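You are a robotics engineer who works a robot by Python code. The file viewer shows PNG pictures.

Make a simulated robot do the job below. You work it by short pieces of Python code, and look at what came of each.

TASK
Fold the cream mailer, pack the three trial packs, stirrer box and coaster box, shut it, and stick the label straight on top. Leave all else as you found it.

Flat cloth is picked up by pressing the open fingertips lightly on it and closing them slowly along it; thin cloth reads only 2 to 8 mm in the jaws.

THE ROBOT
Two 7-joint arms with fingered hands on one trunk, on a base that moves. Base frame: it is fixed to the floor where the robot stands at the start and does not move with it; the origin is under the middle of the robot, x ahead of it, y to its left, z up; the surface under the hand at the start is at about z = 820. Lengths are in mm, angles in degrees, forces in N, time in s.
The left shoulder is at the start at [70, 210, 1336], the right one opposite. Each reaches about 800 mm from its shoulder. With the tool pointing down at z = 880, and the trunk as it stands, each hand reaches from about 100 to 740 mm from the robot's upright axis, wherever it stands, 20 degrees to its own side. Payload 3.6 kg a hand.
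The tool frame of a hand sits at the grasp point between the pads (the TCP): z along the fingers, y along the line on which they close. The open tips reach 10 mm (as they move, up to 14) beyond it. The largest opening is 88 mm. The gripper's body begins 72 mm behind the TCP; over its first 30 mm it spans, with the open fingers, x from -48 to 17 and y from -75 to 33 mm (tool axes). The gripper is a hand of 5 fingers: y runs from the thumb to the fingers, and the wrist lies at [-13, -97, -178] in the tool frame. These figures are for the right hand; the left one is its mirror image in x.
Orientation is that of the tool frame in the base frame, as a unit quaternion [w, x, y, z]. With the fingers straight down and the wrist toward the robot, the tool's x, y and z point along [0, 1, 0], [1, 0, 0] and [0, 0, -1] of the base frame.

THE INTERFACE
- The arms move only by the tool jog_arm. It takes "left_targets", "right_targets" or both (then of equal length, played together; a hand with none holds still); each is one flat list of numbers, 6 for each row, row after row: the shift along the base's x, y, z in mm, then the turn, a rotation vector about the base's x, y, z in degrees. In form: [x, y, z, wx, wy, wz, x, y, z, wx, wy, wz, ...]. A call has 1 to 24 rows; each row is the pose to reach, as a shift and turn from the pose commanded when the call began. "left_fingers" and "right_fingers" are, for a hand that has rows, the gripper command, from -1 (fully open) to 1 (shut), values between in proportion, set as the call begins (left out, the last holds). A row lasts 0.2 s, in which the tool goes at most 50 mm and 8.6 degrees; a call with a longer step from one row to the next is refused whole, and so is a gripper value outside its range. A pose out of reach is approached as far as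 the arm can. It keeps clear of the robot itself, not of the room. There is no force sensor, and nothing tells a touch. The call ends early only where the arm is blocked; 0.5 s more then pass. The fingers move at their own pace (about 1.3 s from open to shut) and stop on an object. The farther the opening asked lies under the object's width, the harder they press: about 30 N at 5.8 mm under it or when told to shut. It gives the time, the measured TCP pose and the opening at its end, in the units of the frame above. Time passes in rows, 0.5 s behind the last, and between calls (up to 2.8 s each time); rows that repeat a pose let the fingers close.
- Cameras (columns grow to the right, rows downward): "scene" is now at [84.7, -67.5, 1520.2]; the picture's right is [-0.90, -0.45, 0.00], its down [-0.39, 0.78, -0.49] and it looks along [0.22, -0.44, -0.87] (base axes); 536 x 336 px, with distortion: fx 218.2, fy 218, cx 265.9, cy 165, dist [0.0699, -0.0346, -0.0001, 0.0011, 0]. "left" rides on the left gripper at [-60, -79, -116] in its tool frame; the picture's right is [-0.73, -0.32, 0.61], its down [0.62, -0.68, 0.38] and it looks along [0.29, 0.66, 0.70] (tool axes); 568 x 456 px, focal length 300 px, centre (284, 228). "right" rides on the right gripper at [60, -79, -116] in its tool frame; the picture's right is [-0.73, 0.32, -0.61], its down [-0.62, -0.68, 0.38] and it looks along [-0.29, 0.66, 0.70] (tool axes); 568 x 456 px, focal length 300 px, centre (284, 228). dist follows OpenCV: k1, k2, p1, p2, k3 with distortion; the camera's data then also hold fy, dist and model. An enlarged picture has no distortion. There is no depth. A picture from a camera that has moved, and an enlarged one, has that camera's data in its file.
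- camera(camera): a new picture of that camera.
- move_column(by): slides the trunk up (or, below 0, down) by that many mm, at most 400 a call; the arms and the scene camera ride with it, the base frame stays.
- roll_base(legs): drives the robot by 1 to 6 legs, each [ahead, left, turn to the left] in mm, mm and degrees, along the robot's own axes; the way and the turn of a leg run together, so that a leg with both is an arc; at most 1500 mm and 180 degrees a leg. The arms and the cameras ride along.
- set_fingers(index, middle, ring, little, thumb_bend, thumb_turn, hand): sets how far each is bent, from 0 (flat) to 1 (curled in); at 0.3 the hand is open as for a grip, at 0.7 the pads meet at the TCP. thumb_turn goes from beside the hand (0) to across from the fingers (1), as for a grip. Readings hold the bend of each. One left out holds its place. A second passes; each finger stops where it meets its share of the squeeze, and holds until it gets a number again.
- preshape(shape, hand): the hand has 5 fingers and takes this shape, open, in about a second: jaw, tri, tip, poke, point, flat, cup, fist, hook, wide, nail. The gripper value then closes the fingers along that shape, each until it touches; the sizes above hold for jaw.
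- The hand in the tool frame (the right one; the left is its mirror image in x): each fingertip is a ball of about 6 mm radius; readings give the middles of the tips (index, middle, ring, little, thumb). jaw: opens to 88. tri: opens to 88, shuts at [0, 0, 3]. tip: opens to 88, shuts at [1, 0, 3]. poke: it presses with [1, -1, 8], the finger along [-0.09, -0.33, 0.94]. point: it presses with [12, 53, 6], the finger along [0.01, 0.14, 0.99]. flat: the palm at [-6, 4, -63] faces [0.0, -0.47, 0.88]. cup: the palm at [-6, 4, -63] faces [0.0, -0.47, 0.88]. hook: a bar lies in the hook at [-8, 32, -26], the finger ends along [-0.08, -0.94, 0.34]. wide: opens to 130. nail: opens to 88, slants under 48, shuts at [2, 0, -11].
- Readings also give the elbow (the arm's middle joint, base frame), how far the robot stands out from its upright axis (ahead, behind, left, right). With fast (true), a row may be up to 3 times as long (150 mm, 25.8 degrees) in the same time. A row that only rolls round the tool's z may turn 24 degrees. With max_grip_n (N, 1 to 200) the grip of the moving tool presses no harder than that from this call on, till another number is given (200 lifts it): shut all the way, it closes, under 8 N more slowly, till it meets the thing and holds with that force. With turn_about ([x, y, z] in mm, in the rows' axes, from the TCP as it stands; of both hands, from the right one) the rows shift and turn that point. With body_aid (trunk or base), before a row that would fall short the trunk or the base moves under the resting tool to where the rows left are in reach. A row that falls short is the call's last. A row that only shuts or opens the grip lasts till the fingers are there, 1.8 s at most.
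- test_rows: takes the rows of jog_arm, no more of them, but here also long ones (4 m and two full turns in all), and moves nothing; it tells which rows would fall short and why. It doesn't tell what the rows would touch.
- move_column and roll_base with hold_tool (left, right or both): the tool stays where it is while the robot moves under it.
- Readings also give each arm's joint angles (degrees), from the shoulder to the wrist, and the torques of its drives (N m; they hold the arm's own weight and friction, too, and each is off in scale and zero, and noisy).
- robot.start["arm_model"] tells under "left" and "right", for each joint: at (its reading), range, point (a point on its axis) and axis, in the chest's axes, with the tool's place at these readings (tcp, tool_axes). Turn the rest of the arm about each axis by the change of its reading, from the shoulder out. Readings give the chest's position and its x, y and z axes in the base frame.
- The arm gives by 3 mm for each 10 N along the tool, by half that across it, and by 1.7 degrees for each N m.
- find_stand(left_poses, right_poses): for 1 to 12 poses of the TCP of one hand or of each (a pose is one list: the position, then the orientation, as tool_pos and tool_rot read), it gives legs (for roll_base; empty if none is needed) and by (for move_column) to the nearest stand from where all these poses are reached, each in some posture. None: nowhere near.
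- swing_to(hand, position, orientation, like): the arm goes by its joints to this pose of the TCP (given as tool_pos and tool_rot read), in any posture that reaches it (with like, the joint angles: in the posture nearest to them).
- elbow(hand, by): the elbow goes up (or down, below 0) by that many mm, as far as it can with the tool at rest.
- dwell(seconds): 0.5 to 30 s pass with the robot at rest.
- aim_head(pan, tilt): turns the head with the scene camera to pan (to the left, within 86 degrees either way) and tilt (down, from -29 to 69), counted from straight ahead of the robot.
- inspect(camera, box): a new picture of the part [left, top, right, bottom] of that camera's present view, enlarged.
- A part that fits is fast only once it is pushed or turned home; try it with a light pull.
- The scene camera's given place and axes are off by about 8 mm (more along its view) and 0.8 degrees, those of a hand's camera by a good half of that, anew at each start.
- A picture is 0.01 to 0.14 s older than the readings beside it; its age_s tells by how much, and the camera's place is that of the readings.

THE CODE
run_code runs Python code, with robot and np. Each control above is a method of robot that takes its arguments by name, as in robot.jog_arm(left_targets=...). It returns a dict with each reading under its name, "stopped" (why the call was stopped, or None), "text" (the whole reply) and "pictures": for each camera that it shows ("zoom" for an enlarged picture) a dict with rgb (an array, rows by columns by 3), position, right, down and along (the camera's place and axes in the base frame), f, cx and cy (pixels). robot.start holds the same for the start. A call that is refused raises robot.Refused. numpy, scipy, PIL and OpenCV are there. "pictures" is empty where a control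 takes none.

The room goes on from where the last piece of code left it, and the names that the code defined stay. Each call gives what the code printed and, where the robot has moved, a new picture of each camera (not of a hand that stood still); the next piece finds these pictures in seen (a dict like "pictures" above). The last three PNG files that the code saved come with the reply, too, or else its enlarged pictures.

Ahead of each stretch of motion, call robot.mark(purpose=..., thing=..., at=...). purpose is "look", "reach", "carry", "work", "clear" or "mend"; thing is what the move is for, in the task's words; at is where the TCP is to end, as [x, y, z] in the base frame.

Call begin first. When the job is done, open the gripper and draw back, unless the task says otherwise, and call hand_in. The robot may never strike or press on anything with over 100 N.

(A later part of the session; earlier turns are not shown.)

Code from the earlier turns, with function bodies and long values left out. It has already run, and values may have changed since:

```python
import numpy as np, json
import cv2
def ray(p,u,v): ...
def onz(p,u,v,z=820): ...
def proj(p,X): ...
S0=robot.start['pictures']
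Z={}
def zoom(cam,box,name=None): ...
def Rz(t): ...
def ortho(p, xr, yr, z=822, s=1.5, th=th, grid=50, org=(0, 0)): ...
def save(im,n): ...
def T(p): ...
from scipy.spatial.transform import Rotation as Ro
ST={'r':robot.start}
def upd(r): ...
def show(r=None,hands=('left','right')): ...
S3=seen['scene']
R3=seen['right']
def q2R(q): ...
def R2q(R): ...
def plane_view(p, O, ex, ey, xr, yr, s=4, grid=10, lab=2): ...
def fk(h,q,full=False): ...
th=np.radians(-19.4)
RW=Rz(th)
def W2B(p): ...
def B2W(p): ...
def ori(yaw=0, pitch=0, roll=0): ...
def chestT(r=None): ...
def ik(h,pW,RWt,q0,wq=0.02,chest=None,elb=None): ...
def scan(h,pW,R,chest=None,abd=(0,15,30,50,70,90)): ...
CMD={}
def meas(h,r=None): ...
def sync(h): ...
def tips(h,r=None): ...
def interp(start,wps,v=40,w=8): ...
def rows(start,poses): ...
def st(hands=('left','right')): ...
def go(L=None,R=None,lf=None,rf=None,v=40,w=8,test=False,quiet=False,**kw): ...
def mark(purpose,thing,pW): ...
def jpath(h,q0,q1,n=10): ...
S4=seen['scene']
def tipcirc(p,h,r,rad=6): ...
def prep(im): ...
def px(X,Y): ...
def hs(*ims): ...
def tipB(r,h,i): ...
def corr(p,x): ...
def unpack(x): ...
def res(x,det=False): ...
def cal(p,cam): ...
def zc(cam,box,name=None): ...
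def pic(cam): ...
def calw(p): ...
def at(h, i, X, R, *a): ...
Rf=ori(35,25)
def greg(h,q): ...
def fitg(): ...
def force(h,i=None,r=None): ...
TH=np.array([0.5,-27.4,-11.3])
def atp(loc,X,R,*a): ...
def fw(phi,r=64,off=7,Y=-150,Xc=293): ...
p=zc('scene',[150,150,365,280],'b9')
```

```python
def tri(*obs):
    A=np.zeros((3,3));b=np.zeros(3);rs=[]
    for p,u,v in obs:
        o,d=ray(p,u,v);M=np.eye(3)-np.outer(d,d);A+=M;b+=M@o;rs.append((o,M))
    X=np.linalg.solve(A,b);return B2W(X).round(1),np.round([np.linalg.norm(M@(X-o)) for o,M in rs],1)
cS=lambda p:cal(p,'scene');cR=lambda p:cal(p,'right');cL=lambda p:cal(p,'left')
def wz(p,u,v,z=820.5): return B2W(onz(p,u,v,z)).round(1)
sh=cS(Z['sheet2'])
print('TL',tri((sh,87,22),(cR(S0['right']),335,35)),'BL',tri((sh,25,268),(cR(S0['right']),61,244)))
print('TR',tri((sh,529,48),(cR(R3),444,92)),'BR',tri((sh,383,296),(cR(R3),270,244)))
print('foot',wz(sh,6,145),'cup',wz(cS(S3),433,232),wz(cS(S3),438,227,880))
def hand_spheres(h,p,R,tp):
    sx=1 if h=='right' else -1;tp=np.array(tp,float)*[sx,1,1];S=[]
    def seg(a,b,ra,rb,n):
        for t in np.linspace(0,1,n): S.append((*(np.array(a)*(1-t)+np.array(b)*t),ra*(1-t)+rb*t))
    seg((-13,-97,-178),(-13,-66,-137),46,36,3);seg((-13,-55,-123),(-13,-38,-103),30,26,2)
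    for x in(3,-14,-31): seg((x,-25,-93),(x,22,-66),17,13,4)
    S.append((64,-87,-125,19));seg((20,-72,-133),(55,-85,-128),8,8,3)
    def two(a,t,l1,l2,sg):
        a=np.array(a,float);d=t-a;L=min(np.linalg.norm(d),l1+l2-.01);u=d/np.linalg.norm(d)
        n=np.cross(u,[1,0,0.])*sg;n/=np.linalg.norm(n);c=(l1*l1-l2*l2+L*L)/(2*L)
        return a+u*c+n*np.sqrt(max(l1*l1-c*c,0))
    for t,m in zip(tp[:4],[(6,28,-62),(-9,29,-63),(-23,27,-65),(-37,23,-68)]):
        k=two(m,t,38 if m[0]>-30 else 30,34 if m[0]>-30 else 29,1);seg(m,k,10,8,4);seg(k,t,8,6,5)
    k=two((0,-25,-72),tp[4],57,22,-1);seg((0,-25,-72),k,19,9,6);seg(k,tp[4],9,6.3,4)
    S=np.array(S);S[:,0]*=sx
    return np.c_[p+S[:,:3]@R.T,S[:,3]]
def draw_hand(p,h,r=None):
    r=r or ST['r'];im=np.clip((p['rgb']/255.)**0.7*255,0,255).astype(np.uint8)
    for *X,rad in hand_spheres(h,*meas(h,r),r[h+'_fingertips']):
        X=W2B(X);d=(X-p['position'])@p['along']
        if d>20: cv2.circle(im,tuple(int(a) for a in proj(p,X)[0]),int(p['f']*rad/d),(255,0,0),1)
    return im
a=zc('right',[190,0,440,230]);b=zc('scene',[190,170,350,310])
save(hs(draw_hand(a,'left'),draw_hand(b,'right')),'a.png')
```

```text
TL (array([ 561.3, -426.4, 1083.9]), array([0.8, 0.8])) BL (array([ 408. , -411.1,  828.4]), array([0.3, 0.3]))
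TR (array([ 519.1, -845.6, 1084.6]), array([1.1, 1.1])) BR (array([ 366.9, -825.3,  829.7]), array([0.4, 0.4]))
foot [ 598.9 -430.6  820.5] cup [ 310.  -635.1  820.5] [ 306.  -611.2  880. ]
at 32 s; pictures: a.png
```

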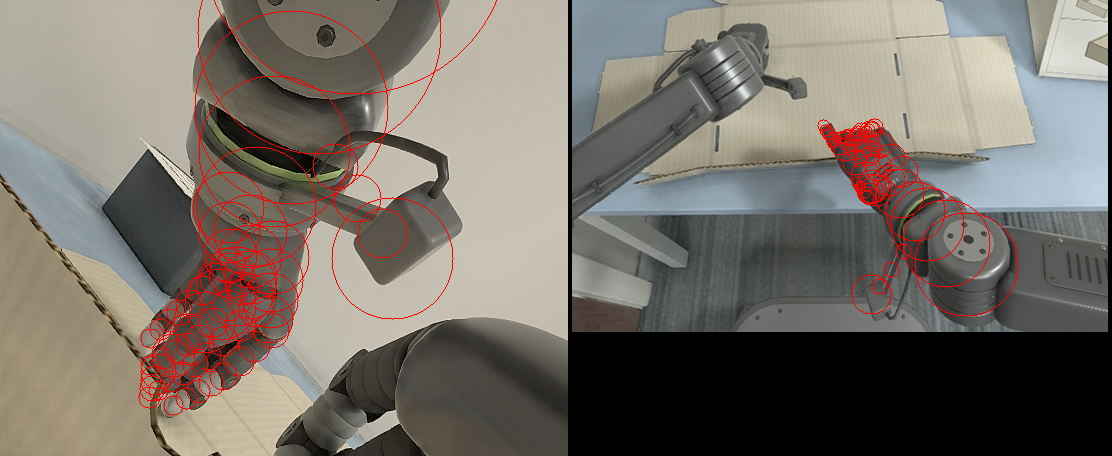

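```python
def hand(h,yaw,elev,sup):
    a=np.array([np.cos(np.radians(elev))*np.cos(np.radians(yaw)),np.cos(np.radians(elev))*np.sin(np.radians(yaw)),-np.sin(np.radians(elev))])
    return Ro.from_rotvec(a*np.radians(sup if h=='right' else -sup)).as_matrix()@ori(yaw,52.8-elev)
def d_rect(P,o,e1,e2):
    o=np.array(o,float);e1=np.array(e1,float);e2=np.array(e2,float)
    a=np.clip((P-o)@e1/(e1@e1),0,1);b=np.clip((P-o)@e2/(e2@e2),0,1)
    return np.linalg.norm(P-o-a[:,None]*e1-b[:,None]*e2,axis=1)
def d_box(P,lo,hi): return np.linalg.norm(np.maximum(np.maximum(np.array(lo)-P,P-np.array(hi)),0),axis=1)
def room(S):
    P=S[:,:3];r=S[:,3]
    D={'table':d_box(P,(232,-960,790),(880,305,820.5)),'sheet':d_rect(P,(408,-411,828),(-41,-414,0),(153,-15,256)),
       'cup':d_box(P,(272,-665,820),(348,-585,885)),'wall':np.maximum(322-P[:,1],0),'disp':d_box(P,(585,112,820),(745,260,915))}
    return {k:round(float((d-r).min())) for k,d in D.items()}
def arm_spheres(pts):
    S=[(*(pts[5]*(1-t)+pts[3]*t),42+13*t) for t in np.linspace(0.15,1,6)]+[(*(pts[3]*(1-t)+pts[1]*t),55) for t in (0.3,0.6)]
    return np.array(S)
def follow(h,wps,tp,chest=None,q=None,start=None,each=1,extra=None):
    q=np.array(ST['r'][h+'_joint angles']) if q is None else q;cur=start or CMD[h]
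    for k,wp in enumerate(wps):
        for p,R in interp(cur,[wp],40,15): q,e,pts=ik(h,p,R,q,wq=0.03,chest=chest)
        cur=(p,R);S=hand_spheres(h,p,R,tp)
        if k%each==0 or k==len(wps)-1:
            c=room(np.vstack([S,arm_spheres(pts)]))
            print(k,p.round(),q.round().astype(int),'e%.0f'%e,'elb',pts[3].round(),{a:b for a,b in c.items() if b<45},extra(k,S) if extra else '')
    return q
FLAT=np.array([[12,88,-20],[-7,90,-19],[-24,87,-22],[-42,73,-32],[35,20,-55.]])
c,C=chestT();ch2=(c+W2B((-85,0,0)),C)
Xb=292+87
def sw(phi,s=58,y=-110,off=7): 
    a=np.radians(phi);return np.array([Xb+6+s*np.cos(a)+off*np.sin(a),-90+y,822+s*np.sin(a)-off*np.cos(a)])
for yaw0,el0 in((75,22),(65,25)):
    print('---',yaw0)
    wps=[atp(FLAT[1],(330,-330,960),hand('right',55,30,60)),atp(FLAT[1],(410,-330,880),hand('right',yaw0,el0,180)),atp(FLAT[1],(425,-312,827),hand('right',yaw0,el0,180)),
     atp(FLAT[1],sw(25),hand('right',78,15,165)),atp(FLAT[1],sw(60),hand('right',82,18,125)),atp(FLAT[1],sw(90),hand('right',88,20,90)),atp(FLAT[1],sw(120),hand('right',90,25,60)),atp(FLAT[1],sw(144),hand('right',90,32,36))]
    follow('right',wps,FLAT,chest=ch2,start=(CMD['right'][0]+[-85,0,0],CMD['right'][1]))
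```

```text
--- 75
0 [ 238. -329.  949.] [ 10  75 -57 108 164 -15 -58] e0 elb [ -25. -610. 1238.] {} 
1 [ 415. -337.  972.] [ 49  48 -83  55 164 -59  61] e0 elb [ 115. -529. 1190.] {'sheet': 34} 
2 [ 430. -319.  919.] [ 47  32 -81  29 164 -69  55] e0 elb [ 145. -459. 1151.] {'table': 0, 'sheet': 9} 
3 [ 423. -213.  930.] [ 45  25 -77  35 164 -63  40] e0 elb [ 150. -426. 1135.] {'table': 11, 'sheet': 44} 
4 [ 354. -212.  932.] [ 39  36 -74  57 154 -55   6] e0 elb [ 116. -480. 1139.] {'table': 24} 
5 [ 308. -232.  900.] [ 36  37 -70  57 146 -61 -29] e0 elb [ 104. -484. 1132.] {'table': 28} 
6 [ 287. -251.  860.] [ 33  38 -67  58 138 -60 -57] e0 elb [  94. -487. 1127.] {'table': 28} 
7 [ 288. -267.  829.] [ 33  38 -67  60 130 -56 -76] e0 elb [  91. -490. 1127.] {'table': 25} 
--- 65
0 [ 238. -329.  949.] [ 10  75 -57 108 164 -15 -58] e0 elb [ -25. -610. 1238.] {} 
1 [ 416. -333.  972.] [ 45  54 -81  70 164 -41  66] e0 elb [  89. -553. 1199.] {'sheet': 41} 
2 [ 431. -315.  919.] [ 42  43 -78  54 164 -46  61] e0 elb [ 111. -508. 1160.] {'table': 0, 'sheet': 33} 
3 [ 423. -213.  930.] [ 44  25 -76  35 162 -63  41] e0 elb [ 149. -426. 1133.] {'table': 11, 'sheet': 44} 
4 [ 354. -212.  932.] [ 39  36 -72  57 152 -55   7] e0 elb [ 115. -479. 1136.] {'table': 24} 
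5 [ 308. -232.  900.] [ 35  37 -68  57 144 -61 -28] e0 elb [ 102. -483. 1130.] {'table': 28} 
6 [ 287. -251.  860.] [ 33  38 -66  58 137 -61 -56] e0 elb [  92. -486. 1125.] {'table': 28} 
7 [ 288. -267.  829.] [ 32  38 -65  60 129 -57 -76] e0 elb [  89. -489. 1125.] {'table': 25}
at 32 s; pictures: none, as the robot has not moved
```

```python
zc('right',[225,150,320,226],'nails')
save(cv2.resize(Z['rl']['rgb'][200:420,100:330],None,fx=4,fy=4,interpolation=cv2.INTER_CUBIC),'a.png')
save(cv2.resize(Z['nails']['rgb'],None,fx=2,fy=2,interpolation=cv2.INTER_CUBIC),'b.png')
```

```text
at 32 s; pictures: a.png, b.png
```

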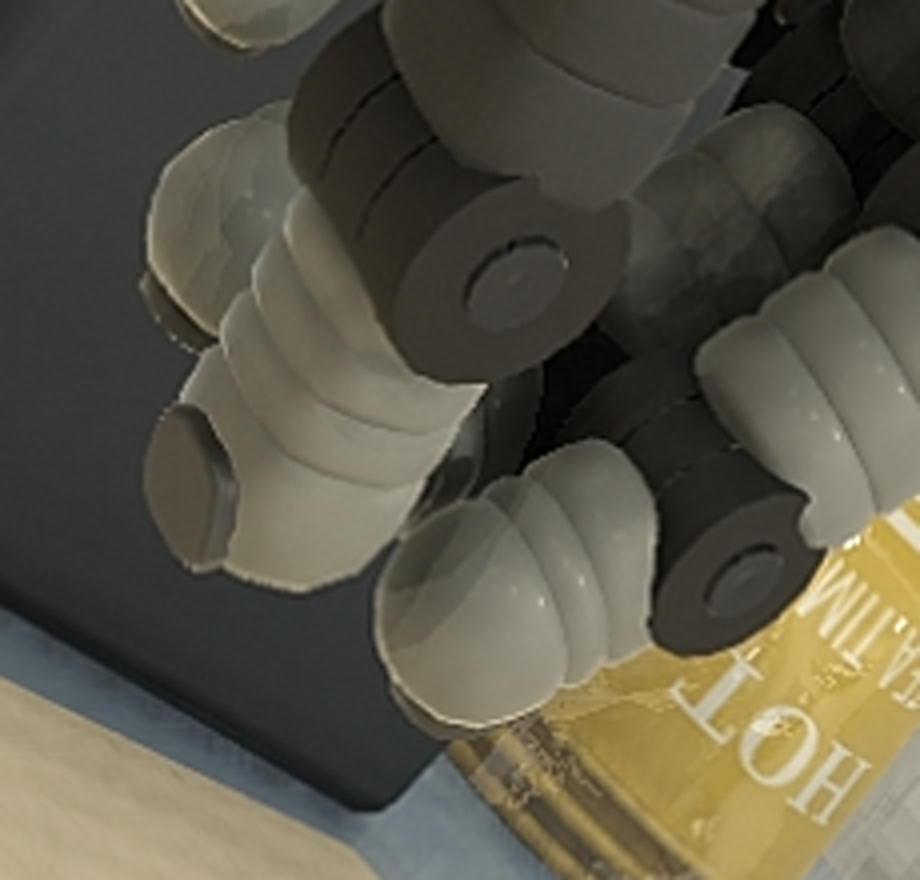

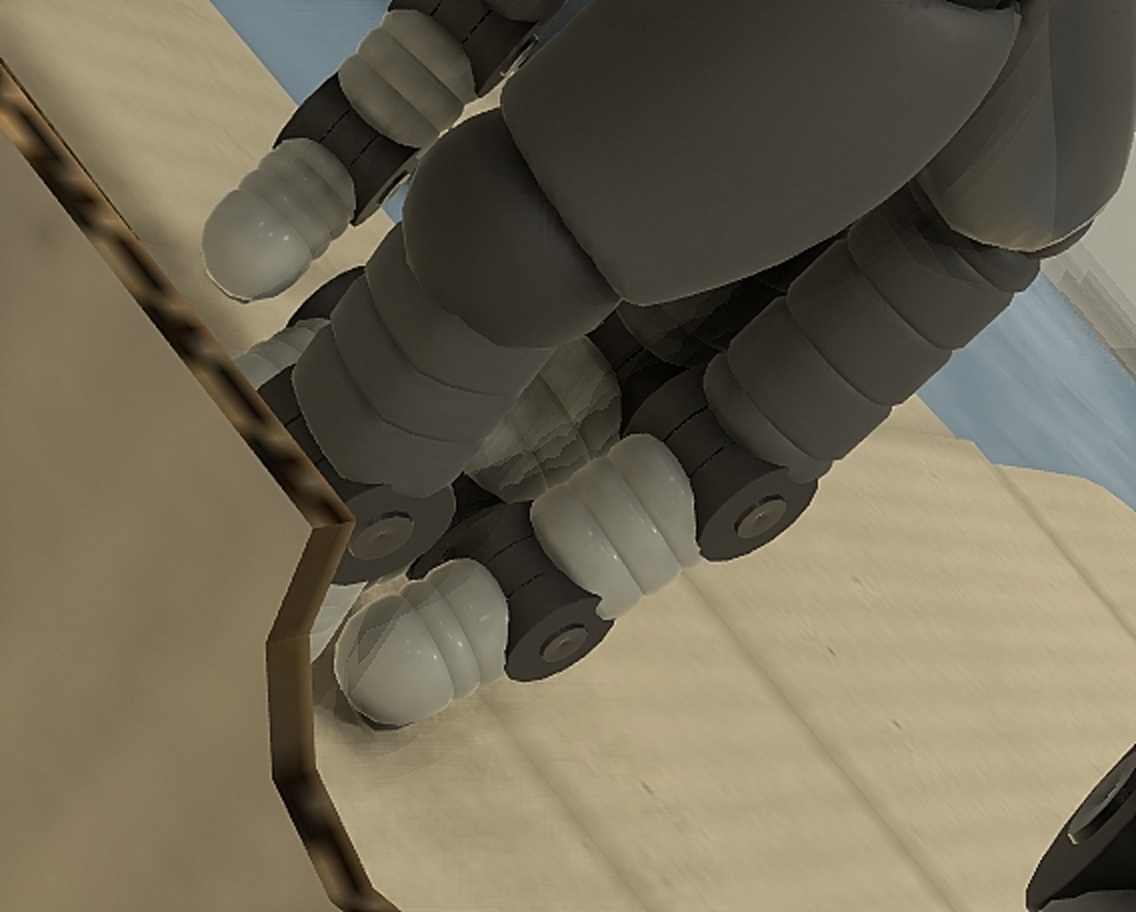

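```python
mark('reach','back wall of the mailer',(300,-320,975))
go(L=[((420,-15,827),None,2)],R=[(CMD['right'][0]+[-8,-15,45],None,25),((300,-320,975),hand('right',55,30,60),35)])
r=upd(robot.preshape(shape='flat',hand='right'));print(r['right_fingertips'],r['right_bend'])
before={h:meas(h) for h in CMD};b0=np.array(r['robot x, y, heading'])
mark('work','cream mailer',(334,-15,832))
r=upd(robot.roll_base(legs=[[-88,0,0]]))
def ride(b0,b1):
    dth=np.radians(b1[2]-b0[2]);o0=B2W([b0[0],b0[1],0]);o1=B2W([b1[0],b1[1],0])
    for h in CMD: CMD[h]=(o1+Rz(dth)@(CMD[h][0]-o0),Rz(dth)@CMD[h][1])
ride(b0,r['robot x, y, heading']);st();print(r['robot x, y, heading'])
p=zc('scene',[150,150,365,280],'b10')
save(ortho(p,(130,740),(-440,260),z=822.5,s=1.6,th=th),'o1.png')
```

```text
t 34.8 stopped None
left W [420.9 -14.3 833.5] off [0.9 0.7 6.5] [-0.3 -0.1  0.2] w 6.5 jaw q [ 15  25 -51  95  -4 -62  58] elb [ 127.  205. 1062.]
right W [ 298.7 -318.8  974.2] off [-1.3  1.2 -0.8] [ 0.  -0.1  0.1] w 40.1 nail q [-14  76 -32 118 144 -12 -39] elb [  33. -616. 1243.]
[[9.0, 80.2, -19.7], [-8.6, 84.5, -11.0], [-27.9, 78.0, -16.6], [-47.1, 55.5, -23.3], [41.7, 43.4, -38.8]] [0.01, 0.05, 0.05, 0.16, 0.34, 0.2]
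t 37.6 stopped None
left W [332.  -13.6 833.9] off [-8.3  0.3  6.9] [-0.1  0.2  0.2] w 4.4 jaw q [ 15  25 -51  95  -3 -62  57] elb [  36.  208. 1064.]
right W [ 211.5 -318.6  974.9] off [-8.8  0.3 -0.1] [ 0.  -0.1  0.1] w 80.5 flat q [-15  76 -31 118 144 -13 -39] elb [ -55. -617. 1246.]
[-155.9, -61.6, -19.6]
at 38 s; pictures: scene, right, left, o1.png
```

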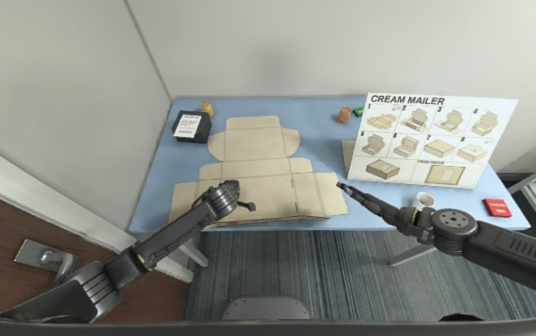

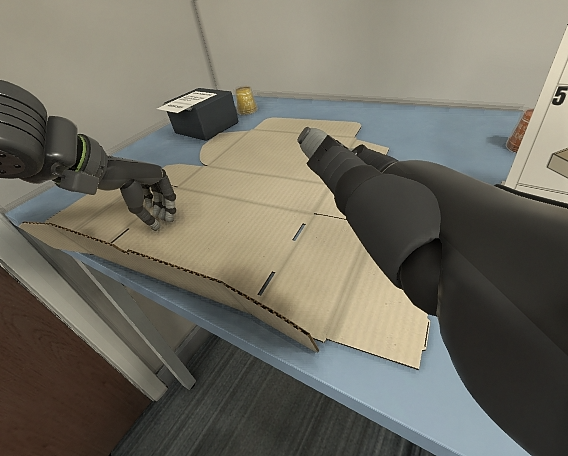

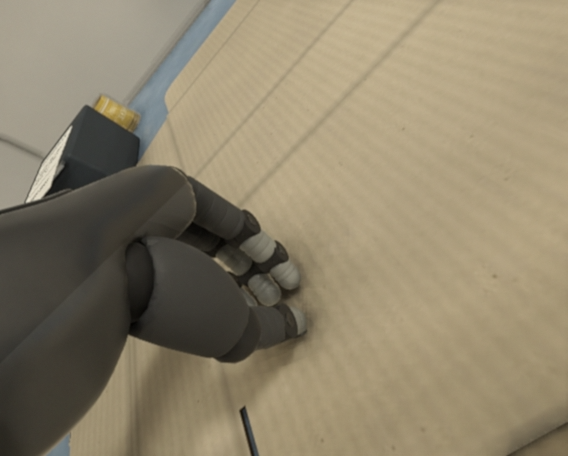

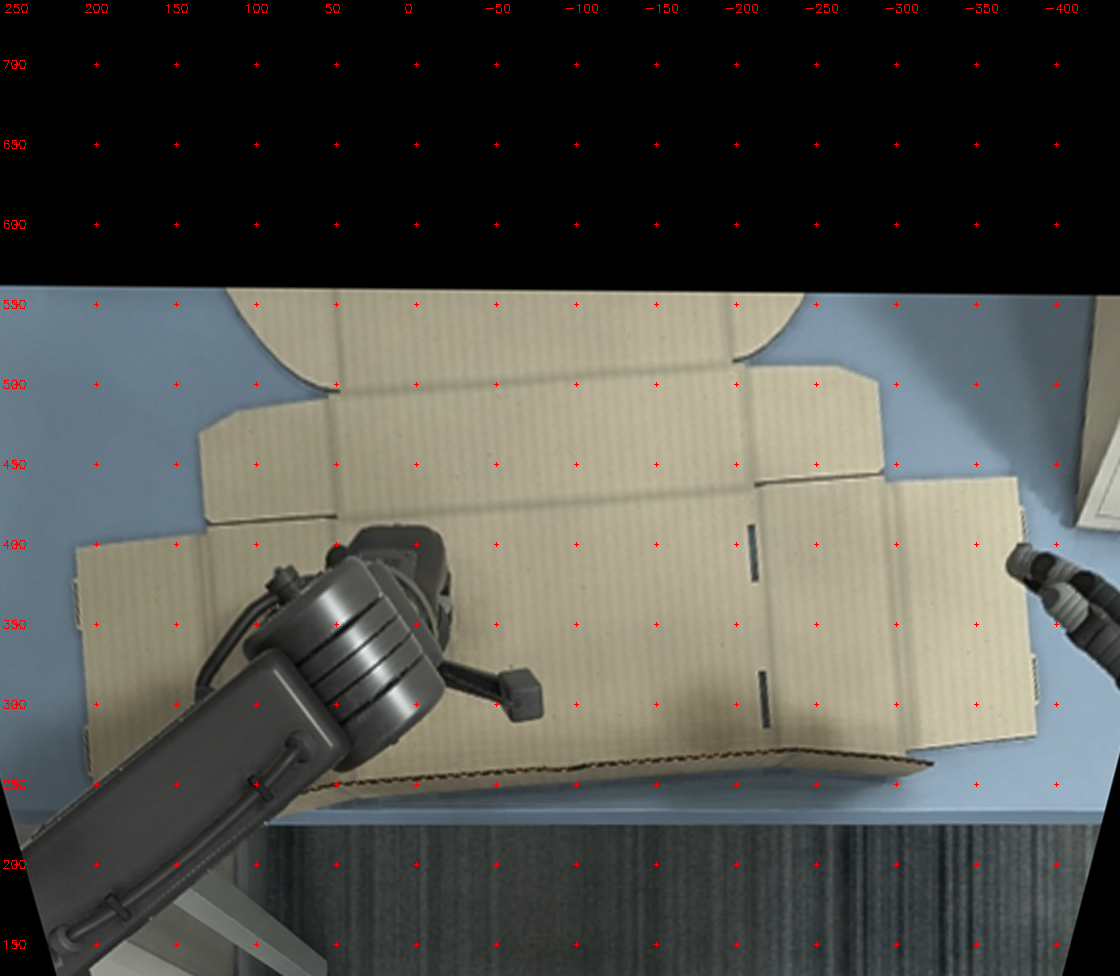

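```python
for h in CMD: CMD[h]=(CMD[h][0]+[-8.5,0.5,0],CMD[h][1])
S10=cal(seen['scene'],'scene')
a=zc('scene',[0,215,120,300],'door');b=zc('scene',[325,165,415,230],'rflat')
save(hs(a['rgb'],draw_hand(b,'right')),'a.png')
S9=cal(S4,'scene')
for uv in[(22,243),(15,262),(70,258),(62,272)]:
    o,d=ray(S10,*uv);o=B2W(o);d=B2W(d);print(uv,[(o+d*(Y-o[1])/d[1]).round() for Y in(355,300)])
FLAT=np.array(ST['r']['right_fingertips'])
BOX=dict(c=np.array([339.7,-86.8]),a=4.2)
def bx(x,y,z=0): return np.r_[BOX['c'],822.3]+Rz(np.radians(BOX['a']))@np.array([x,y,z],float)
def sw(phi,s=58,y=-110,off=7): 
    a=np.radians(phi);return bx(87.5+s*np.cos(a)+off*np.sin(a),y,s*np.sin(a)-off*np.cos(a))
for yaw0,el0 in((65,42),(55,42),(60,50)):
    print('---',yaw0,el0)
    wps=[atp(FLAT[1],bx(110,-230,50),hand('right',yaw0,el0,180)),atp(FLAT[1],bx(118,-222,5),hand('right',yaw0,el0,180)),atp(FLAT[1],bx(130,-175,25),hand('right',yaw0+5,el0-12,180)),
     atp(FLAT[1],sw(25),hand('right',75,22,170)),atp(FLAT[1],sw(60),hand('right',82,20,125)),atp(FLAT[1],sw(90),hand('right',90,22,90)),atp(FLAT[1],sw(120),hand('right',92,25,60)),atp(FLAT[1],sw(144),hand('right',92,32,36))]
    follow('right',wps,FLAT)
```

```text
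(22, 243) [array([ 125.,  355., 1078.]), array([ 110.,  300., 1130.])]
(15, 262) [array([  91.,  355., 1072.]), array([  81.,  300., 1124.])]
(70, 258) [array([125., 355., 949.]), array([ 111.,  300., 1015.])]
(62, 272) [array([ 94., 355., 953.]), array([  83.,  300., 1019.])]
--- 65 42
0 [ 483. -294.  958.] [ 57  42 -85  60 133 -40  98] e0 elb [ 149. -503. 1206.] {'sheet': 25} 
1 [ 490. -285.  913.] [ 53  33 -82  45 136 -43  89] e0 elb [ 159. -464. 1177.] {'table': 1, 'sheet': -3} 
2 [ 491. -253.  935.] [ 50  27 -73  35 144 -53  74] e0 elb [ 165. -433. 1161.] {'table': 21, 'sheet': 2} 
3 [ 483. -195.  928.] [ 51  11 -68  11 147 -65  51] e6 elb [ 184. -351. 1153.] {'table': 13, 'sheet': 23} 
4 [ 410. -202.  932.] [ 45  22 -66  31 144 -66   8] e0 elb [ 158. -409. 1139.] {'table': 29, 'sheet': 38} 
5 [ 365. -226.  905.] [ 45  22 -66  28 138 -75 -30] e0 elb [ 158. -408. 1138.] {'table': 31, 'sheet': 36} 
6 [ 343. -246.  866.] [ 43  23 -65  29 134 -75 -62] e0 elb [ 149. -414. 1132.] {'table': 29, 'sheet': 40} 
7 [ 342. -261.  836.] [ 42  26 -65  35 128 -68 -81] e0 elb [ 140. -429. 1130.] {'table': 27} 
--- 55 42
0 [ 485. -297.  958.] [  69   44 -109   69  154  -21   96] e0 elb [ 159. -514. 1244.] {'sheet': 43} 
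1 [ 492. -289.  913.] [  61   37 -103   57  156  -25   89] e0 elb [ 164. -484. 1205.] {'table': 1, 'sheet': 14} 
2 [ 491. -255.  935.] [ 53  35 -88  53 162 -33  73] e0 elb [ 153. -472. 1176.] {'table': 21, 'sheet': 16} 
3 [ 483. -195.  928.] [ 52  11 -84  11 164 -64  49] e6 elb [ 184. -352. 1153.] {'table': 13, 'sheet': 23} 
4 [ 410. -202.  932.] [ 49  23 -81  31 159 -64   4] e0 elb [ 165. -412. 1149.] {'table': 29, 'sheet': 38} 
5 [ 365. -226.  905.] [ 49  22 -81  28 153 -73 -33] e0 elb [ 164. -411. 1147.] {'table': 31, 'sheet': 36} 
6 [ 343. -246.  866.] [ 46  24 -79  29 148 -72 -64] e0 elb [ 155. -417. 1140.] {'table': 29, 'sheet': 40} 
7 [ 342. -261.  836.] [ 46  27 -80  35 142 -65 -84] e0 elb [ 148. -433. 1141.] {'table': 27} 
--- 60 50
0 [ 490. -285.  954.] [  81   36 -128   66  164  -24   95] e0 elb [ 194. -483. 1279.] {'sheet': 33} 
1 [ 497. -277.  909.] [  71   31 -122   53  164  -27   91] e0 elb [ 196. -456. 1234.] {'table': 1, 'sheet': 12} 
2 [ 496. -243.  934.] [  63   32 -105   50  164  -34   79] e0 elb [ 182. -457. 1206.] {'table': 21, 'sheet': 25} 
3 [ 483. -195.  928.] [ 52  11 -84  11 164 -64  49] e6 elb [ 184. -352. 1153.] {'table': 13, 'sheet': 23} 
4 [ 410. -202.  932.] [ 49  23 -82  31 159 -64   4] e0 elb [ 165. -412. 1149.] {'table': 29, 'sheet': 38} 
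5 [ 365. -226.  905.] [ 49  22 -81  28 153 -73 -33] e0 elb [ 164. -411. 1147.] {'table': 31, 'sheet': 36} 
6 [ 343. -246.  866.] [ 46  24 -79  29 148 -72 -64] e0 elb [ 155. -417. 1140.] {'table': 29, 'sheet': 40} 
7 [ 342. -261.  836.] [ 46  27 -80  35 142 -65 -84] e0 elb [ 148. -433. 1141.] {'table': 27}
at 38 s; pictures: a.png
```

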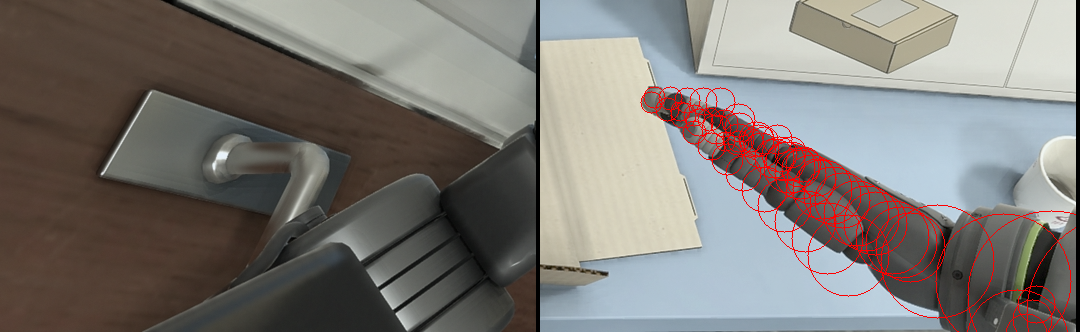

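```python
from matplotlib.path import Path as MP
from scipy.spatial import cKDTree
def polypts(poly,st_=3):
    poly=np.array(poly,float);lo=poly.min(0);hi=poly.max(0)
    G=np.array([(a,b) for a in np.arange(lo[0],hi[0]+.1,st_) for b in np.arange(lo[1],hi[1]+.1,st_)])
    E=[poly[i]+(poly[(i+1)%len(poly)]-poly[i])*t for i in range(len(poly)) for t in np.linspace(0,1,int(np.linalg.norm(poly[(i+1)%len(poly)]-poly[i])/2)+2)]
    return np.vstack([G[MP(poly).contains_points(G)],E])
def mir(p): return [(x,-y) for x,y in p]
PAN={'base':(None,None,None,[(-87.5,-131.5),(87.5,-131.5),(87.5,131.5),(-87.5,131.5)]),
'front':('base',(-87.5,0),(0,1),[(-164.5,-130),(-87.5,-130),(-87.5,130),(-164.5,130)]),
'back':('base',(87.5,0),(0,-1),[(164.5,-130),(87.5,-130),(87.5,130),(164.5,130)]),
'lid':('back',(164.5,0),(0,-1),[(164.5,-123),(333,-123),(333,123),(164.5,123)]),
'tuck':('lid',(333,0),(0,-1),[(333,-118),(392,-118),(400,-113),(405,-102),(405,102),(400,113),(392,118),(333,118)])}
for sfx,sg in(('L',1),('R',-1)):
    f=(lambda p:p) if sg>0 else mir
    PAN['fe'+sfx]=('front',(0,130*sg),(sg,0),f([(-89,130),(-89,211),(-146,211),(-158,187),(-161,130)]))
    PAN['be'+sfx]=('back',(0,130*sg),(sg,0),f([(89,130),(89,211),(146,211),(158,187),(161,130)]))
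    PAN['wing'+sfx]=('lid',(0,123*sg),(sg,0),f([(167,123),(172,140),(181,153),(194,166),(214,179),(240,191),(302,191),(325,123)]))
    PAN['out'+sfx]=('base',(0,131.5*sg),(sg,0),f([(-87,131.5),(87,131.5),(87,212),(-87,212)]))
    PAN['sp'+sfx]=('out'+sfx,(0,212*sg),(sg,0),f([(-83,212),(83,212),(83,218),(-83,218)]))
    PAN['in'+sfx]=('sp'+sfx,(0,218*sg),(sg,0),f([(-83,218),(83,218),(81,294),(-81,294)]))
PP={k:polypts(v[3]) for k,v in PAN.items()}
def frames(A,box=None):
    box=box or BOX;Fr={}
    R0=Rz(np.radians(box['a']));t0=np.r_[box['c'],821.5]
    if A.get('tilt'):
        Rt=Ro.from_rotvec([0,-np.radians(A['tilt']),0]).as_matrix();e=np.array([234,0,820.5]);R0=Rt@R0;t0=Rt@(t0-e)+e
    for k,(par,o,ax,_) in PAN.items():
        if par is None: Fr[k]=(R0,t0);continue
        Rp,tp=Fr[par];o=np.r_[o,0.];Rk=Ro.from_rotvec(np.r_[ax,0.]*np.radians(A.get(k,0))).as_matrix()
        Fr[k]=(Rp@Rk,Rp@(o-Rk@o)+tp)
    return Fr
def ppt(A,k,x,y,n=0,box=None):
    R,t=frames(A,box)[k];return R@np.array([x,y,n],float)+t
def pclear(S,A,lim=8,box=None):
    o={}
    for k,(R,t) in frames(A,box).items():
        P=np.c_[PP[k],np.zeros(len(PP[k]))]@R.T+t;d=cKDTree(P).query(S[:,:3])[0]-S[:,3]-1
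        if d.min()<lim:o[k]=(round(float(d.min())),int(d.argmin()))
    return o
def overlay(p,A,box=None,keys=None,hands=()):
    im=p['rgb'].copy()
    for k,(R,t) in frames(A,box).items():
        if keys and k not in keys: continue
        P=(np.c_[np.array(PAN[k][3],float),np.zeros(len(PAN[k][3]))]@R.T+t)@RW.T
        if ((P-p['position'])@p['along']).min()<15: continue
        cv2.polylines(im,[np.round(proj(p,P)*8).astype(np.int32)],True,(255,0,0),1,cv2.LINE_AA,3)
    return im
A={'front':76,'feL':-8,'feR':-8}
a=zc('scene',[160,105,360,245]);b=cal(seen['right'],'right') if 'right' in seen else pic('right')
save(hs(overlay(a,A),overlay(b,A)),'a.png')
B2=dict(c=np.array([295.5,-88.]),a=1.)
At=dict(A,tilt=14,back=-12,lid=-6)
JAW=np.array([[5,49,2],[-9,50,3],[-23,50,0],[-36,48,-16],[0,-50,1.]]);SHUT=np.array([[5,7,3],[-9,7,3],[-23,8,0],[-36,10,-10],[0,-8,2.]]);ML=np.array([-1,1,1])
for yaw0,el0 in((85,28),(78,30)):
    print('---',yaw0,el0)
    seq=[((440,-335,870),yaw0,el0,0,At),((440,-315,833),yaw0,el0,0,At),((445,-215,835),yaw0,el0-4,0,At)]
    for ph,yw,el,su in((25,85,22,15),(50,88,20,55),(70,90,20,85),(90,92,20,90),(120,92,25,70),(142,92,32,45)):
        Ak=dict(A,back=ph);seq.append((ppt(Ak,'back',148,-112,-7,B2),yw,el,su,Ak))
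    follow('right',[atp(FLAT[1],s[0],hand('right',*s[1:4])) for s in seq],FLAT,extra=lambda k,S:pclear(S,seq[k][4],box=B2))
print('left')
Rl=ori(0,-15)
follow('left',[atp(JAW[1]*ML,(290,-120,905),Rl),atp(JAW[1]*ML,(275,-120,830),Rl),atp(JAW[1]*ML,(216,-120,830),Rl)],JAW*ML,extra=lambda k,S:pclear(S,A,box=[BOX,BOX,B2][k]))
follow('left',[((262,-85,832),ori(0,12))],SHUT*ML,extra=lambda k,S:[pclear(S,dict(A,back=b_,lid=l_),box=B2) for b_,l_ in((125,0),(142,-15),(142,-25))])
```

```text
Traceback (most recent call last):
  File "code39", line 1, in <module>
    from matplotlib.path import Path as MP
ModuleNotFoundError: No module named 'matplotlib'
at 38 s; pictures: none, as the robot has not moved
```

```python
from scipy.spatial import cKDTree
def polypts(poly,st_=3):
    poly=np.array(poly,float);lo=poly.min(0);hi=poly.max(0)
    G=[(a,b) for a in np.arange(lo[0],hi[0]+.1,st_) for b in np.arange(lo[1],hi[1]+.1,st_) if cv2.pointPolygonTest(poly.astype(np.float32),(float(a),float(b)),False)>=0]
    E=[poly[i]+(poly[(i+1)%len(poly)]-poly[i])*t for i in range(len(poly)) for t in np.linspace(0,1,int(np.linalg.norm(poly[(i+1)%len(poly)]-poly[i])/2)+2)]
    return np.vstack([G,E])
def mir(p): return [(x,-y) for x,y in p]
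PAN={'base':(None,None,None,[(-87.5,-131.5),(87.5,-131.5),(87.5,131.5),(-87.5,131.5)]),
'front':('base',(-87.5,0),(0,1),[(-164.5,-130),(-87.5,-130),(-87.5,130),(-164.5,130)]),
'back':('base',(87.5,0),(0,-1),[(164.5,-130),(87.5,-130),(87.5,130),(164.5,130)]),
'lid':('back',(164.5,0),(0,-1),[(164.5,-123),(333,-123),(333,123),(164.5,123)]),
'tuck':('lid',(333,0),(0,-1),[(333,-118),(392,-118),(400,-113),(405,-102),(405,102),(400,113),(392,118),(333,118)])}
for sfx,sg in(('L',1),('R',-1)):
    f=(lambda p:p) if sg>0 else mir
    PAN['fe'+sfx]=('front',(0,130*sg),(sg,0),f([(-89,130),(-89,211),(-146,211),(-158,187),(-161,130)]))
    PAN['be'+sfx]=('back',(0,130*sg),(sg,0),f([(89,130),(89,211),(146,211),(158,187),(161,130)]))
    PAN['wing'+sfx]=('lid',(0,123*sg),(sg,0),f([(167,123),(172,140),(181,153),(194,166),(214,179),(240,191),(302,191),(325,123)]))
    PAN['out'+sfx]=('base',(0,131.5*sg),(sg,0),f([(-87,131.5),(87,131.5),(87,212),(-87,212)]))
    PAN['sp'+sfx]=('out'+sfx,(0,212*sg),(sg,0),f([(-83,212),(83,212),(83,218),(-83,218)]))
    PAN['in'+sfx]=('sp'+sfx,(0,218*sg),(sg,0),f([(-83,218),(83,218),(81,294),(-81,294)]))
PP={k:polypts(v[3]) for k,v in PAN.items()}
def frames(A,box=None):
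    box=box or BOX;Fr={}
    R0=Rz(np.radians(box['a']));t0=np.r_[box['c'],821.5]
    if A.get('tilt'):
        Rt=Ro.from_rotvec([0,-np.radians(A['tilt']),0]).as_matrix();e=np.array([234,0,820.5]);R0=Rt@R0;t0=Rt@(t0-e)+e
    for k,(par,o,ax,_) in PAN.items():
        if par is None: Fr[k]=(R0,t0);continue
        Rp,tp=Fr[par];o=np.r_[o,0.];Rk=Ro.from_rotvec(np.r_[ax,0.]*np.radians(A.get(k,0))).as_matrix()
        Fr[k]=(Rp@Rk,Rp@(o-Rk@o)+tp)
    return Fr
def ppt(A,k,x,y,n=0,box=None):
    R,t=frames(A,box)[k];return R@np.array([x,y,n],float)+t
def pclear(S,A,lim=8,box=None):
    o={}
    for k,(R,t) in frames(A,box).items():
        P=np.c_[PP[k],np.zeros(len(PP[k]))]@R.T+t;d=cKDTree(P).query(S[:,:3])[0]-S[:,3]-1
        if d.min()<lim:o[k]=(round(float(d.min())),SN[int(d.argmin())])
    return o
SN=['wrist']*3+['cuff']*2+['palm']*12+['cam']*4+['ix_p']*4+['ix_d']*4+['ix_t']+['mi_p']*4+['mi_d']*4+['mi_t']+['ri_p']*4+['ri_d']*4+['ri_t']+['li_p']*4+['li_d']*4+['li_t']+['thenar']*3+['th_p']*3+['th_d']*3+['th_t']
def overlay(p,A,box=None,keys=None,hands=()):
    im=p['rgb'].copy()
    for k,(R,t) in frames(A,box).items():
        if keys and k not in keys: continue
        P=(np.c_[np.array(PAN[k][3],float),np.zeros(len(PAN[k][3]))]@R.T+t)@RW.T
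        if ((P-p['position'])@p['along']).min()<15: continue
        cv2.polylines(im,[np.round(proj(p,P)*8).astype(np.int32)],True,(255,0,0),1,cv2.LINE_AA,3)
    return im
A={'front':76,'feL':-8,'feR':-8}
a=zc('scene',[160,105,360,245]);b=pic('right')
save(hs(overlay(a,A),overlay(b,A)),'a.png')
B2=dict(c=np.array([295.5,-88.]),a=1.)
At=dict(A,tilt=14,back=-12,lid=-6)
JAW=np.array([[5,49,2],[-9,50,3],[-23,50,0],[-36,48,-16],[0,-50,1.]]);SHUT=np.array([[5,7,3],[-9,7,3],[-23,8,0],[-36,10,-10],[0,-8,2.]]);ML=np.array([-1,1,1])
for yaw0,el0 in((85,28),(78,30)):
    print('---',yaw0,el0)
    seq=[((440,-335,870),yaw0,el0,0,At),((440,-315,833),yaw0,el0,0,At),((445,-215,835),yaw0,el0-4,0,At)]
    for ph,yw,el,su in((25,85,22,15),(50,88,20,55),(70,90,20,85),(90,92,20,90),(120,92,25,70),(142,92,32,45)):
        Ak=dict(A,back=ph);seq.append((ppt(Ak,'back',148,-112,-7,B2),yw,el,su,Ak))
    follow('right',[atp(FLAT[1],s[0],hand('right',*s[1:4])) for s in seq],FLAT,extra=lambda k,S:pclear(S,seq[k][4],box=B2))
print('left')
Rl=ori(0,-15)
follow('left',[atp(JAW[1]*ML,(290,-120,905),Rl),atp(JAW[1]*ML,(275,-120,830),Rl),atp(JAW[1]*ML,(216,-120,830),Rl)],JAW*ML,extra=lambda k,S:pclear(S,A,box=[BOX,BOX,B2][k]))
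follow('left',[((262,-85,832),ori(0,12))],SHUT*ML,extra=lambda k,S:[pclear(S,dict(A,back=b_,lid=l_),box=B2) for b_,l_ in((125,0),(142,-15),(142,-25))])
```

```text
--- 85 28
0 [ 425. -408.  822.] [  46   25  -39   11  111  -76 -128] e47 elb [ 161. -432. 1154.] {'table': 37, 'sheet': -15, 'cup': 35} {}
1 [ 425. -388.  785.] [  43   22  -40   11  113  -70 -130] e57 elb [ 155. -418. 1141.] {'table': 0, 'sheet': -33, 'cup': 39} {}
2 [ 430. -284.  782.] [  43   14  -43   11  118  -66 -128] e49 elb [ 161. -376. 1131.] {'table': -6, 'sheet': -34} {'beR': (-6, 'ix_p')}
3 [ 408. -261.  790.] [  42   13  -44   11  120  -68 -114] e41 elb [ 159. -370. 1127.] {'table': -1, 'sheet': -21} {'back': (-6, 'mi_d'), 'lid': (7, 'ri_d'), 'beR': (-9, 'ri_p'), 'wingR': (4, 'ri_d')}
4 [ 359. -248.  843.] [ 43  15 -47  11 124 -79 -74] e14 elb [ 160. -376. 1129.] {'table': 14, 'sheet': 18} {'back': (-7, 'mi_d'), 'beR': (-13, 'palm')}
5 [ 335. -237.  893.] [ 39  27 -63  37 138 -73 -35] e0 elb [ 131. -436. 1126.] {'table': 24} {'back': (-7, 'mi_d'), 'lid': (-6, 'ix_d'), 'beR': (-9, 'ri_p'), 'wingR': (-7, 'ix_p')}
6 [ 316. -238.  905.] [ 37  32 -64  48 139 -70 -28] e0 elb [ 115. -462. 1128.] {'table': 31} {'back': (-4, 'mi_d'), 'lid': (1, 'ix_t'), 'beR': (-8, 'ri_p'), 'wingR': (-4, 'ix_p')}
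7 [ 287. -247.  879.] [ 33  38 -63  59 133 -63 -44] e0 elb [  91. -486. 1127.] {'table': 29} {'back': (0, 'mi_d'), 'lid': (5, 'ix_t'), 'beR': (-5, 'palm'), 'wingR': (-8, 'th_p')}
8 [ 283. -263.  846.] [ 32  39 -63  62 125 -59 -64] e0 elb [  85. -491. 1127.] {'table': 26} {'back': (0, 'mi_t'), 'lid': (5, 'ix_t'), 'beR': (4, 'mi_d'), 'wingR': (1, 'th_p')}
--- 78 30
0 [ 415. -407.  825.] [  45   25  -41   11  116  -74 -125] e29 elb [ 157. -434. 1151.] {'table': 42, 'sheet': -11, 'cup': 38} {}
1 [ 415. -387.  788.] [  42   23  -43   11  118  -68 -127] e40 elb [ 151. -420. 1137.] {'table': 5, 'sheet': -14, 'cup': 23} {}
2 [ 421. -283.  785.] [  42   14  -45   11  123  -64 -127] e31 elb [ 157. -377. 1127.] {'table': -2, 'sheet': -10} {'beR': (-8, 'palm'), 'inR': (3, 'cam')}
3 [ 408. -261.  790.] [  42   13  -48   11  124  -68 -114] e41 elb [ 159. -370. 1127.] {'table': -1, 'sheet': -21} {'back': (-6, 'mi_d'), 'lid': (7, 'ri_d'), 'beR': (-9, 'ri_p'), 'wingR': (4, 'ri_d')}
4 [ 359. -248.  843.] [ 43  15 -52  11 128 -78 -74] e14 elb [ 160. -376. 1129.] {'table': 14, 'sheet': 18} {'back': (-7, 'mi_d'), 'beR': (-13, 'palm')}
5 [ 335. -237.  893.] [ 40  27 -64  37 140 -72 -36] e0 elb [ 132. -437. 1127.] {'table': 24} {'back': (-7, 'mi_d'), 'lid': (-6, 'ix_d'), 'beR': (-9, 'ri_p'), 'wingR': (-7, 'ix_p')}
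6 [ 316. -238.  905.] [ 38  33 -66  48 140 -69 -28] e0 elb [ 117. -463. 1130.] {'table': 31} {'back': (-4, 'mi_d'), 'lid': (1, 'ix_t'), 'beR': (-8, 'ri_p'), 'wingR': (-4, 'ix_p')}
7 [ 287. -247.  879.] [ 34  38 -64  59 134 -63 -44] e0 elb [  93. -487. 1129.] {'table': 29} {'back': (0, 'mi_d'), 'lid': (5, 'ix_t'), 'beR': (-5, 'palm'), 'wingR': (-8, 'th_p')}
8 [ 283. -263.  846.] [ 32  39 -64  62 126 -59 -65] e0 elb [  87. -492. 1129.] {'table': 26} {'back': (0, 'mi_t'), 'lid': (5, 'ix_t'), 'beR': (4, 'mi_d'), 'wingR': (1, 'th_p')}
left
0 [ 242. -129.  921.] [  64   17 -106  108   36  -81  102] e0 elb [ 208.  165. 1197.] {} {}
1 [ 227. -129.  846.] [  56   15 -110   98   29  -74  104] e0 elb [ 188.  152. 1160.] {'table': 4} {'base': (2, 'mi_t')}
2 [ 168. -129.  846.] [  53   15 -113  106   23  -81  111] e0 elb [ 176.  153. 1144.] {'table': 13} {'base': (2, 'mi_t'), 'front': (2, 'ix_t')}
0 [262. -85. 832.] [  4  18 -59  98 -34 -64  72] e0 elb [ -25.  170. 1038.] {'table': 2} [{'base': (0, 'th_t'), 'front': (5, 'cuff')}, {'base': (0, 'th_t'), 'front': (5, 'cuff'), 'lid': (6, 'mi_p')}, {'base': (0, 'th_t'), 'front': (5, 'cuff')}]
at 38 s; pictures: a.png
```

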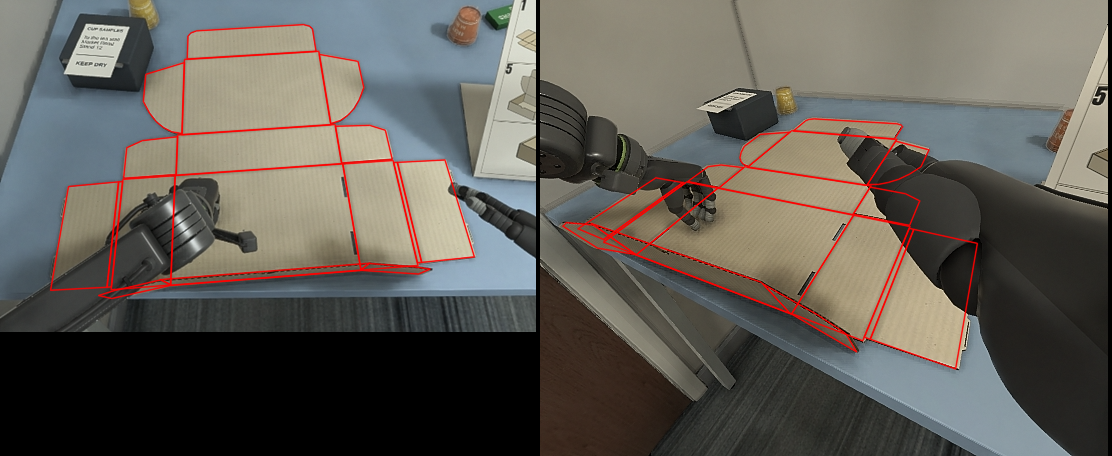

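```python
At=dict(A,tilt=10,back=-10,lid=-4)
def seqback(B):
    seq=[(ppt({},'base',135,-250,45,B),66,42,180,At),(ppt({},'base',135,-222,8,B),66,42,180,At),(ppt({},'base',138,-192,8,B),66,42,180,At),
     (ppt({},'base',138,-185,40,B),70,38,180,dict(A,back=3,beR=45)),(ppt({},'base',142,-150,22,B),74,34,180,dict(A,back=12,beR=38))]
    for ph,yw,el,su,be in((25,76,30,170,35),(50,82,25,135,20),(70,86,22,110,10),(90,92,22,90,0),(120,92,25,65,0),(142,92,32,42,-10)):
        Ak=dict(A,back=ph,beR=be);seq.append((ppt(Ak,'back',148,-115,-8,B),yw,el,su,Ak))
    return seq
c,C=chestT()
for dz in(0,-50):
    print('--- trunk',dz);ch=(c+[0,0,dz],C);seq=seqback(B2)
    follow('right',[atp(FLAT[1],s[0],hand('right',*s[1:4])) for s in seq],FLAT,chest=ch,extra=lambda k,S:pclear(S,seq[k][4],box=B2,lim=3))
    for Rl in(ori(0,-8),ori(-12,-8)):
        follow('left',[atp(JAW[1]*ML,(290,-115,905),Rl),atp(JAW[1]*ML,(275,-115,830),Rl),atp(JAW[1]*ML,(216,-115,830),Rl)],JAW*ML,chest=ch,extra=lambda k,S:pclear(S,A,box=[BOX,BOX,B2][k]))
```

```text
--- trunk 0
0 [ 451. -321.  952.] [ 54  48 -83  66 133 -40  95] e0 elb [ 123. -530. 1207.] {'table': 40, 'sheet': 32} {}
1 [ 451. -293.  915.] [ 50  42 -83  61 133 -37  92] e0 elb [ 131. -505. 1183.] {'table': 3, 'sheet': 29} {}
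2 [ 453. -263.  915.] [ 52  40 -85  63 131 -34  96] e0 elb [ 139. -495. 1182.] {'table': 3, 'sheet': 33} {'beR': (-7, 'ri_d')}
3 [ 450. -261.  948.] [ 52  42 -82  65 134 -39  92] e0 elb [ 136. -505. 1190.] {'table': 35, 'sheet': 41} {'beR': (0, 'li_t')}
4 [ 451. -231.  931.] [ 49  35 -77  55 138 -45  82] e0 elb [ 145. -471. 1166.] {'table': 17, 'sheet': 40} {'beR': (-8, 'mi_d')}
5 [ 439. -198.  928.] [ 46  30 -73  52 138 -46  68] e0 elb [ 145. -451. 1149.] {'table': 13} {'back': (-5, 'mi_d'), 'lid': (2, 'ix_t'), 'beR': (-3, 'ix_p'), 'wingR': (-1, 'ix_d')}
6 [ 381. -207.  936.] [ 40  34 -65  57 136 -55  29] e0 elb [ 121. -468. 1138.] {'table': 27} {'back': (-5, 'mi_d'), 'lid': (0, 'ix_d'), 'beR': (-7, 'ri_d'), 'wingR': (-6, 'ix_d')}
7 [ 342. -222.  924.] [ 36  34 -60  56 135 -62   0] e0 elb [ 107. -471. 1128.] {'table': 31} {'back': (-6, 'mi_d'), 'lid': (0, 'ix_d'), 'beR': (-7, 'li_p'), 'wingR': (-5, 'ix_p')}
8 [ 317. -240.  906.] [ 35  33 -58  51 132 -70 -24] e0 elb [ 109. -465. 1125.] {'table': 32} {'back': (-3, 'mi_d'), 'lid': (2, 'ix_t'), 'beR': (-8, 'ri_p'), 'wingR': (-3, 'ix_p')}
9 [ 290. -253.  874.] [ 31  36 -56  57 127 -66 -48] e0 elb [  87. -478. 1118.] {'table': 30} {'back': (1, 'mi_d'), 'beR': (-4, 'palm'), 'wingR': (-7, 'th_d')}
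10 [ 286. -267.  844.] [ 29  37 -56  60 120 -62 -66] e0 elb [  81. -485. 1119.] {'table': 28} {'back': (1, 'mi_t'), 'beR': (0, 'palm'), 'wingR': (1, 'th_p')}
0 [ 241. -124.  915.] [-10 -14 -31 110 -30 -81  23] e0 elb [ -88.   13. 1042.] {} {}
1 [ 226. -124.  840.] [-13 -11 -30 100 -30 -68  29] e0 elb [-102.   29. 1039.] {'table': 4} {'base': (2, 'mi_t'), 'front': (3, 'palm')}
2 [ 167. -124.  840.] [-23  -8 -34 107 -34 -67  32] e0 elb [-154.   40. 1049.] {'table': 13} {'base': (2, 'mi_t'), 'front': (-4, 'palm')}
0 [ 240. -114.  915.] [ 50  25 -96 113  19 -81  84] e0 elb [ 163.  203. 1148.] {} {}
1 [ 225. -114.  840.] [  44   22 -100  102   11  -72   87] e0 elb [ 141.  191. 1120.] {'table': 4} {'base': (2, 'mi_t'), 'front': (3, 'palm')}
2 [ 166. -114.  840.] [  39   23 -103  109    4  -79   91] e0 elb [ 121.  195. 1105.] {'table': 12} {'base': (2, 'mi_t'), 'front': (-6, 'palm')}
--- trunk -50
0 [ 451. -321.  952.] [ 47  52 -64  75 114 -47 110] e0 elb [ 102. -544. 1152.] {'table': 40, 'sheet': 32} {}
1 [ 451. -293.  915.] [ 45  46 -66  72 113 -43 109] e0 elb [ 110. -524. 1132.] {'table': 3, 'sheet': 29} {}
2 [ 453. -263.  915.] [ 46  44 -68  73 109 -41 114] e0 elb [ 118. -514. 1129.] {'table': 3, 'sheet': 33} {'beR': (-7, 'ri_d')}
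3 [ 450. -261.  948.] [ 46  46 -64  75 114 -45 108] e0 elb [ 116. -520. 1134.] {'table': 35, 'sheet': 41} {'beR': (0, 'li_t')}
4 [ 451. -231.  931.] [ 44  39 -62  67 118 -48  99] e0 elb [ 126. -492. 1113.] {'table': 17, 'sheet': 40} {'beR': (-8, 'mi_d')}
5 [ 439. -198.  928.] [ 41  35 -59  65 119 -49  84] e0 elb [ 127. -473. 1097.] {'table': 13} {'back': (-5, 'mi_d'), 'lid': (2, 'ix_t'), 'beR': (-3, 'ix_p'), 'wingR': (-1, 'ix_d')}
6 [ 381. -207.  936.] [ 34  37 -51  69 121 -57  43] e0 elb [ 101. -485. 1084.] {'table': 27} {'back': (-5, 'mi_d'), 'lid': (0, 'ix_d'), 'beR': (-7, 'ri_d'), 'wingR': (-6, 'ix_d')}
7 [ 342. -222.  924.] [ 30  37 -46  69 121 -63  13] e0 elb [  86. -488. 1074.] {'table': 31} {'back': (-6, 'mi_d'), 'lid': (0, 'ix_d'), 'beR': (-7, 'li_p'), 'wingR': (-5, 'ix_p')}
8 [ 317. -240.  906.] [ 30  36 -44  66 120 -71 -11] e0 elb [  86. -484. 1072.] {'table': 32} {'back': (-3, 'mi_d'), 'lid': (2, 'ix_t'), 'beR': (-8, 'ri_p'), 'wingR': (-3, 'ix_p')}
9 [ 290. -253.  874.] [ 24  38 -42  71 116 -69 -35] e0 elb [  63. -494. 1066.] {'table': 30} {'back': (1, 'mi_d'), 'beR': (-4, 'palm'), 'wingR': (-7, 'th_d')}
10 [ 286. -267.  844.] [ 23  39 -42  74 109 -67 -54] e0 elb [  58. -499. 1067.] {'table': 28} {'back': (1, 'mi_t'), 'beR': (0, 'palm'), 'wingR': (1, 'th_p')}
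0 [ 241. -124.  915.] [-15 -23 -29 118 -36 -81  12] e9 elb [-108.  -32. 1012.] {} {}
1 [ 226. -124.  840.] [-18 -20 -26 109 -34 -72  17] e0 elb [-121.  -15. 1007.] {'table': 4} {'base': (2, 'mi_t'), 'front': (3, 'palm')}
2 [ 167. -124.  840.] [-29 -17 -32 116 -38 -70  20] e0 elb [-176.   -2. 1020.] {'table': 13} {'base': (2, 'mi_t'), 'front': (-4, 'palm')}
0 [ 240. -114.  915.] [  69   23 -107  120   31  -81   96] e0 elb [ 211.  196. 1173.] {} {}
1 [ 225. -114.  840.] [  61   21 -112  111   21  -75   99] e0 elb [ 194.  185. 1133.] {'table': 4} {'base': (2, 'mi_t'), 'front': (3, 'palm')}
2 [ 166. -114.  840.] [  64   16 -123  119   19  -81  113] e0 elb [ 206.  162. 1142.] {'table': 12} {'base': (2, 'mi_t'), 'front': (-6, 'palm')}
at 38 s; pictures: none, as the robot has not moved
```

```python
Rl=ori(-6,-11);ML1=JAW[1]*ML
Lw=[((328,-30,880),None,25),atp(ML1,(305,-105,903),ori(-6,0),25),atp(ML1,(285,-110,870),ori(-6,-6),18),atp(ML1,(275,-110,831),Rl,13)]
Rw=[atp(FLAT[1],ppt({},'base',130,-262,60,B2),hand('right',66,42,180))]
go(L=Lw,R=Rw,test=True)
go(L=Lw+[atp(ML1,(215,-110,826),Rl,13)],test=True)
follow('right',[(CMD['right'][0]*(1-t)+Rw[0][0]*t,Ro.from_rotvec(Ro.from_matrix(Rw[0][1]@CMD['right'][1].T).as_rotvec()*t).as_matrix()@CMD['right'][1]) for t in(.25,.5,.75,1)],FLAT)
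```

```text
15 rows: every row is in reach
left fingertips at the last pose, as now bent (base frame): [[181.0, -190.0, 844.0], [187.0, -177.0, 844.0], [194.0, -165.0, 847.0], [203.0, -155.0, 856.0], [166.0, -175.0, 848.0]]
right fingertips at the last pose, as now bent (base frame): [[298.0, -490.0, 888.0], [290.0, -472.0, 881.0], [271.0, -464.0, 887.0], [252.0, -458.0, 907.0], [305.0, -518.0, 923.0]]
18 rows: every row is in reach
left fingertips at the last pose, as now bent (base frame): [[124.0, -170.0, 839.0], [130.0, -157.0, 839.0], [138.0, -145.0, 842.0], [147.0, -135.0, 851.0], [110.0, -155.0, 843.0]]
0 [ 270. -322.  973.] [ 17  74 -58 108 130 -15   8] e0 elb [ -14. -607. 1237.] {} 
1 [ 329. -326.  971.] [ 35  68 -71  98 123 -21  46] e0 elb [  27. -594. 1228.] {} 
2 [ 388. -330.  969.] [ 46  61 -77  85 125 -30  74] e0 elb [  69. -573. 1220.] {'sheet': 43} 
3 [ 446. -333.  967.] [ 53  51 -81  69 131 -41  97] e0 elb [ 113. -541. 1213.] {'sheet': 25}
at 38 s; pictures: scene
```

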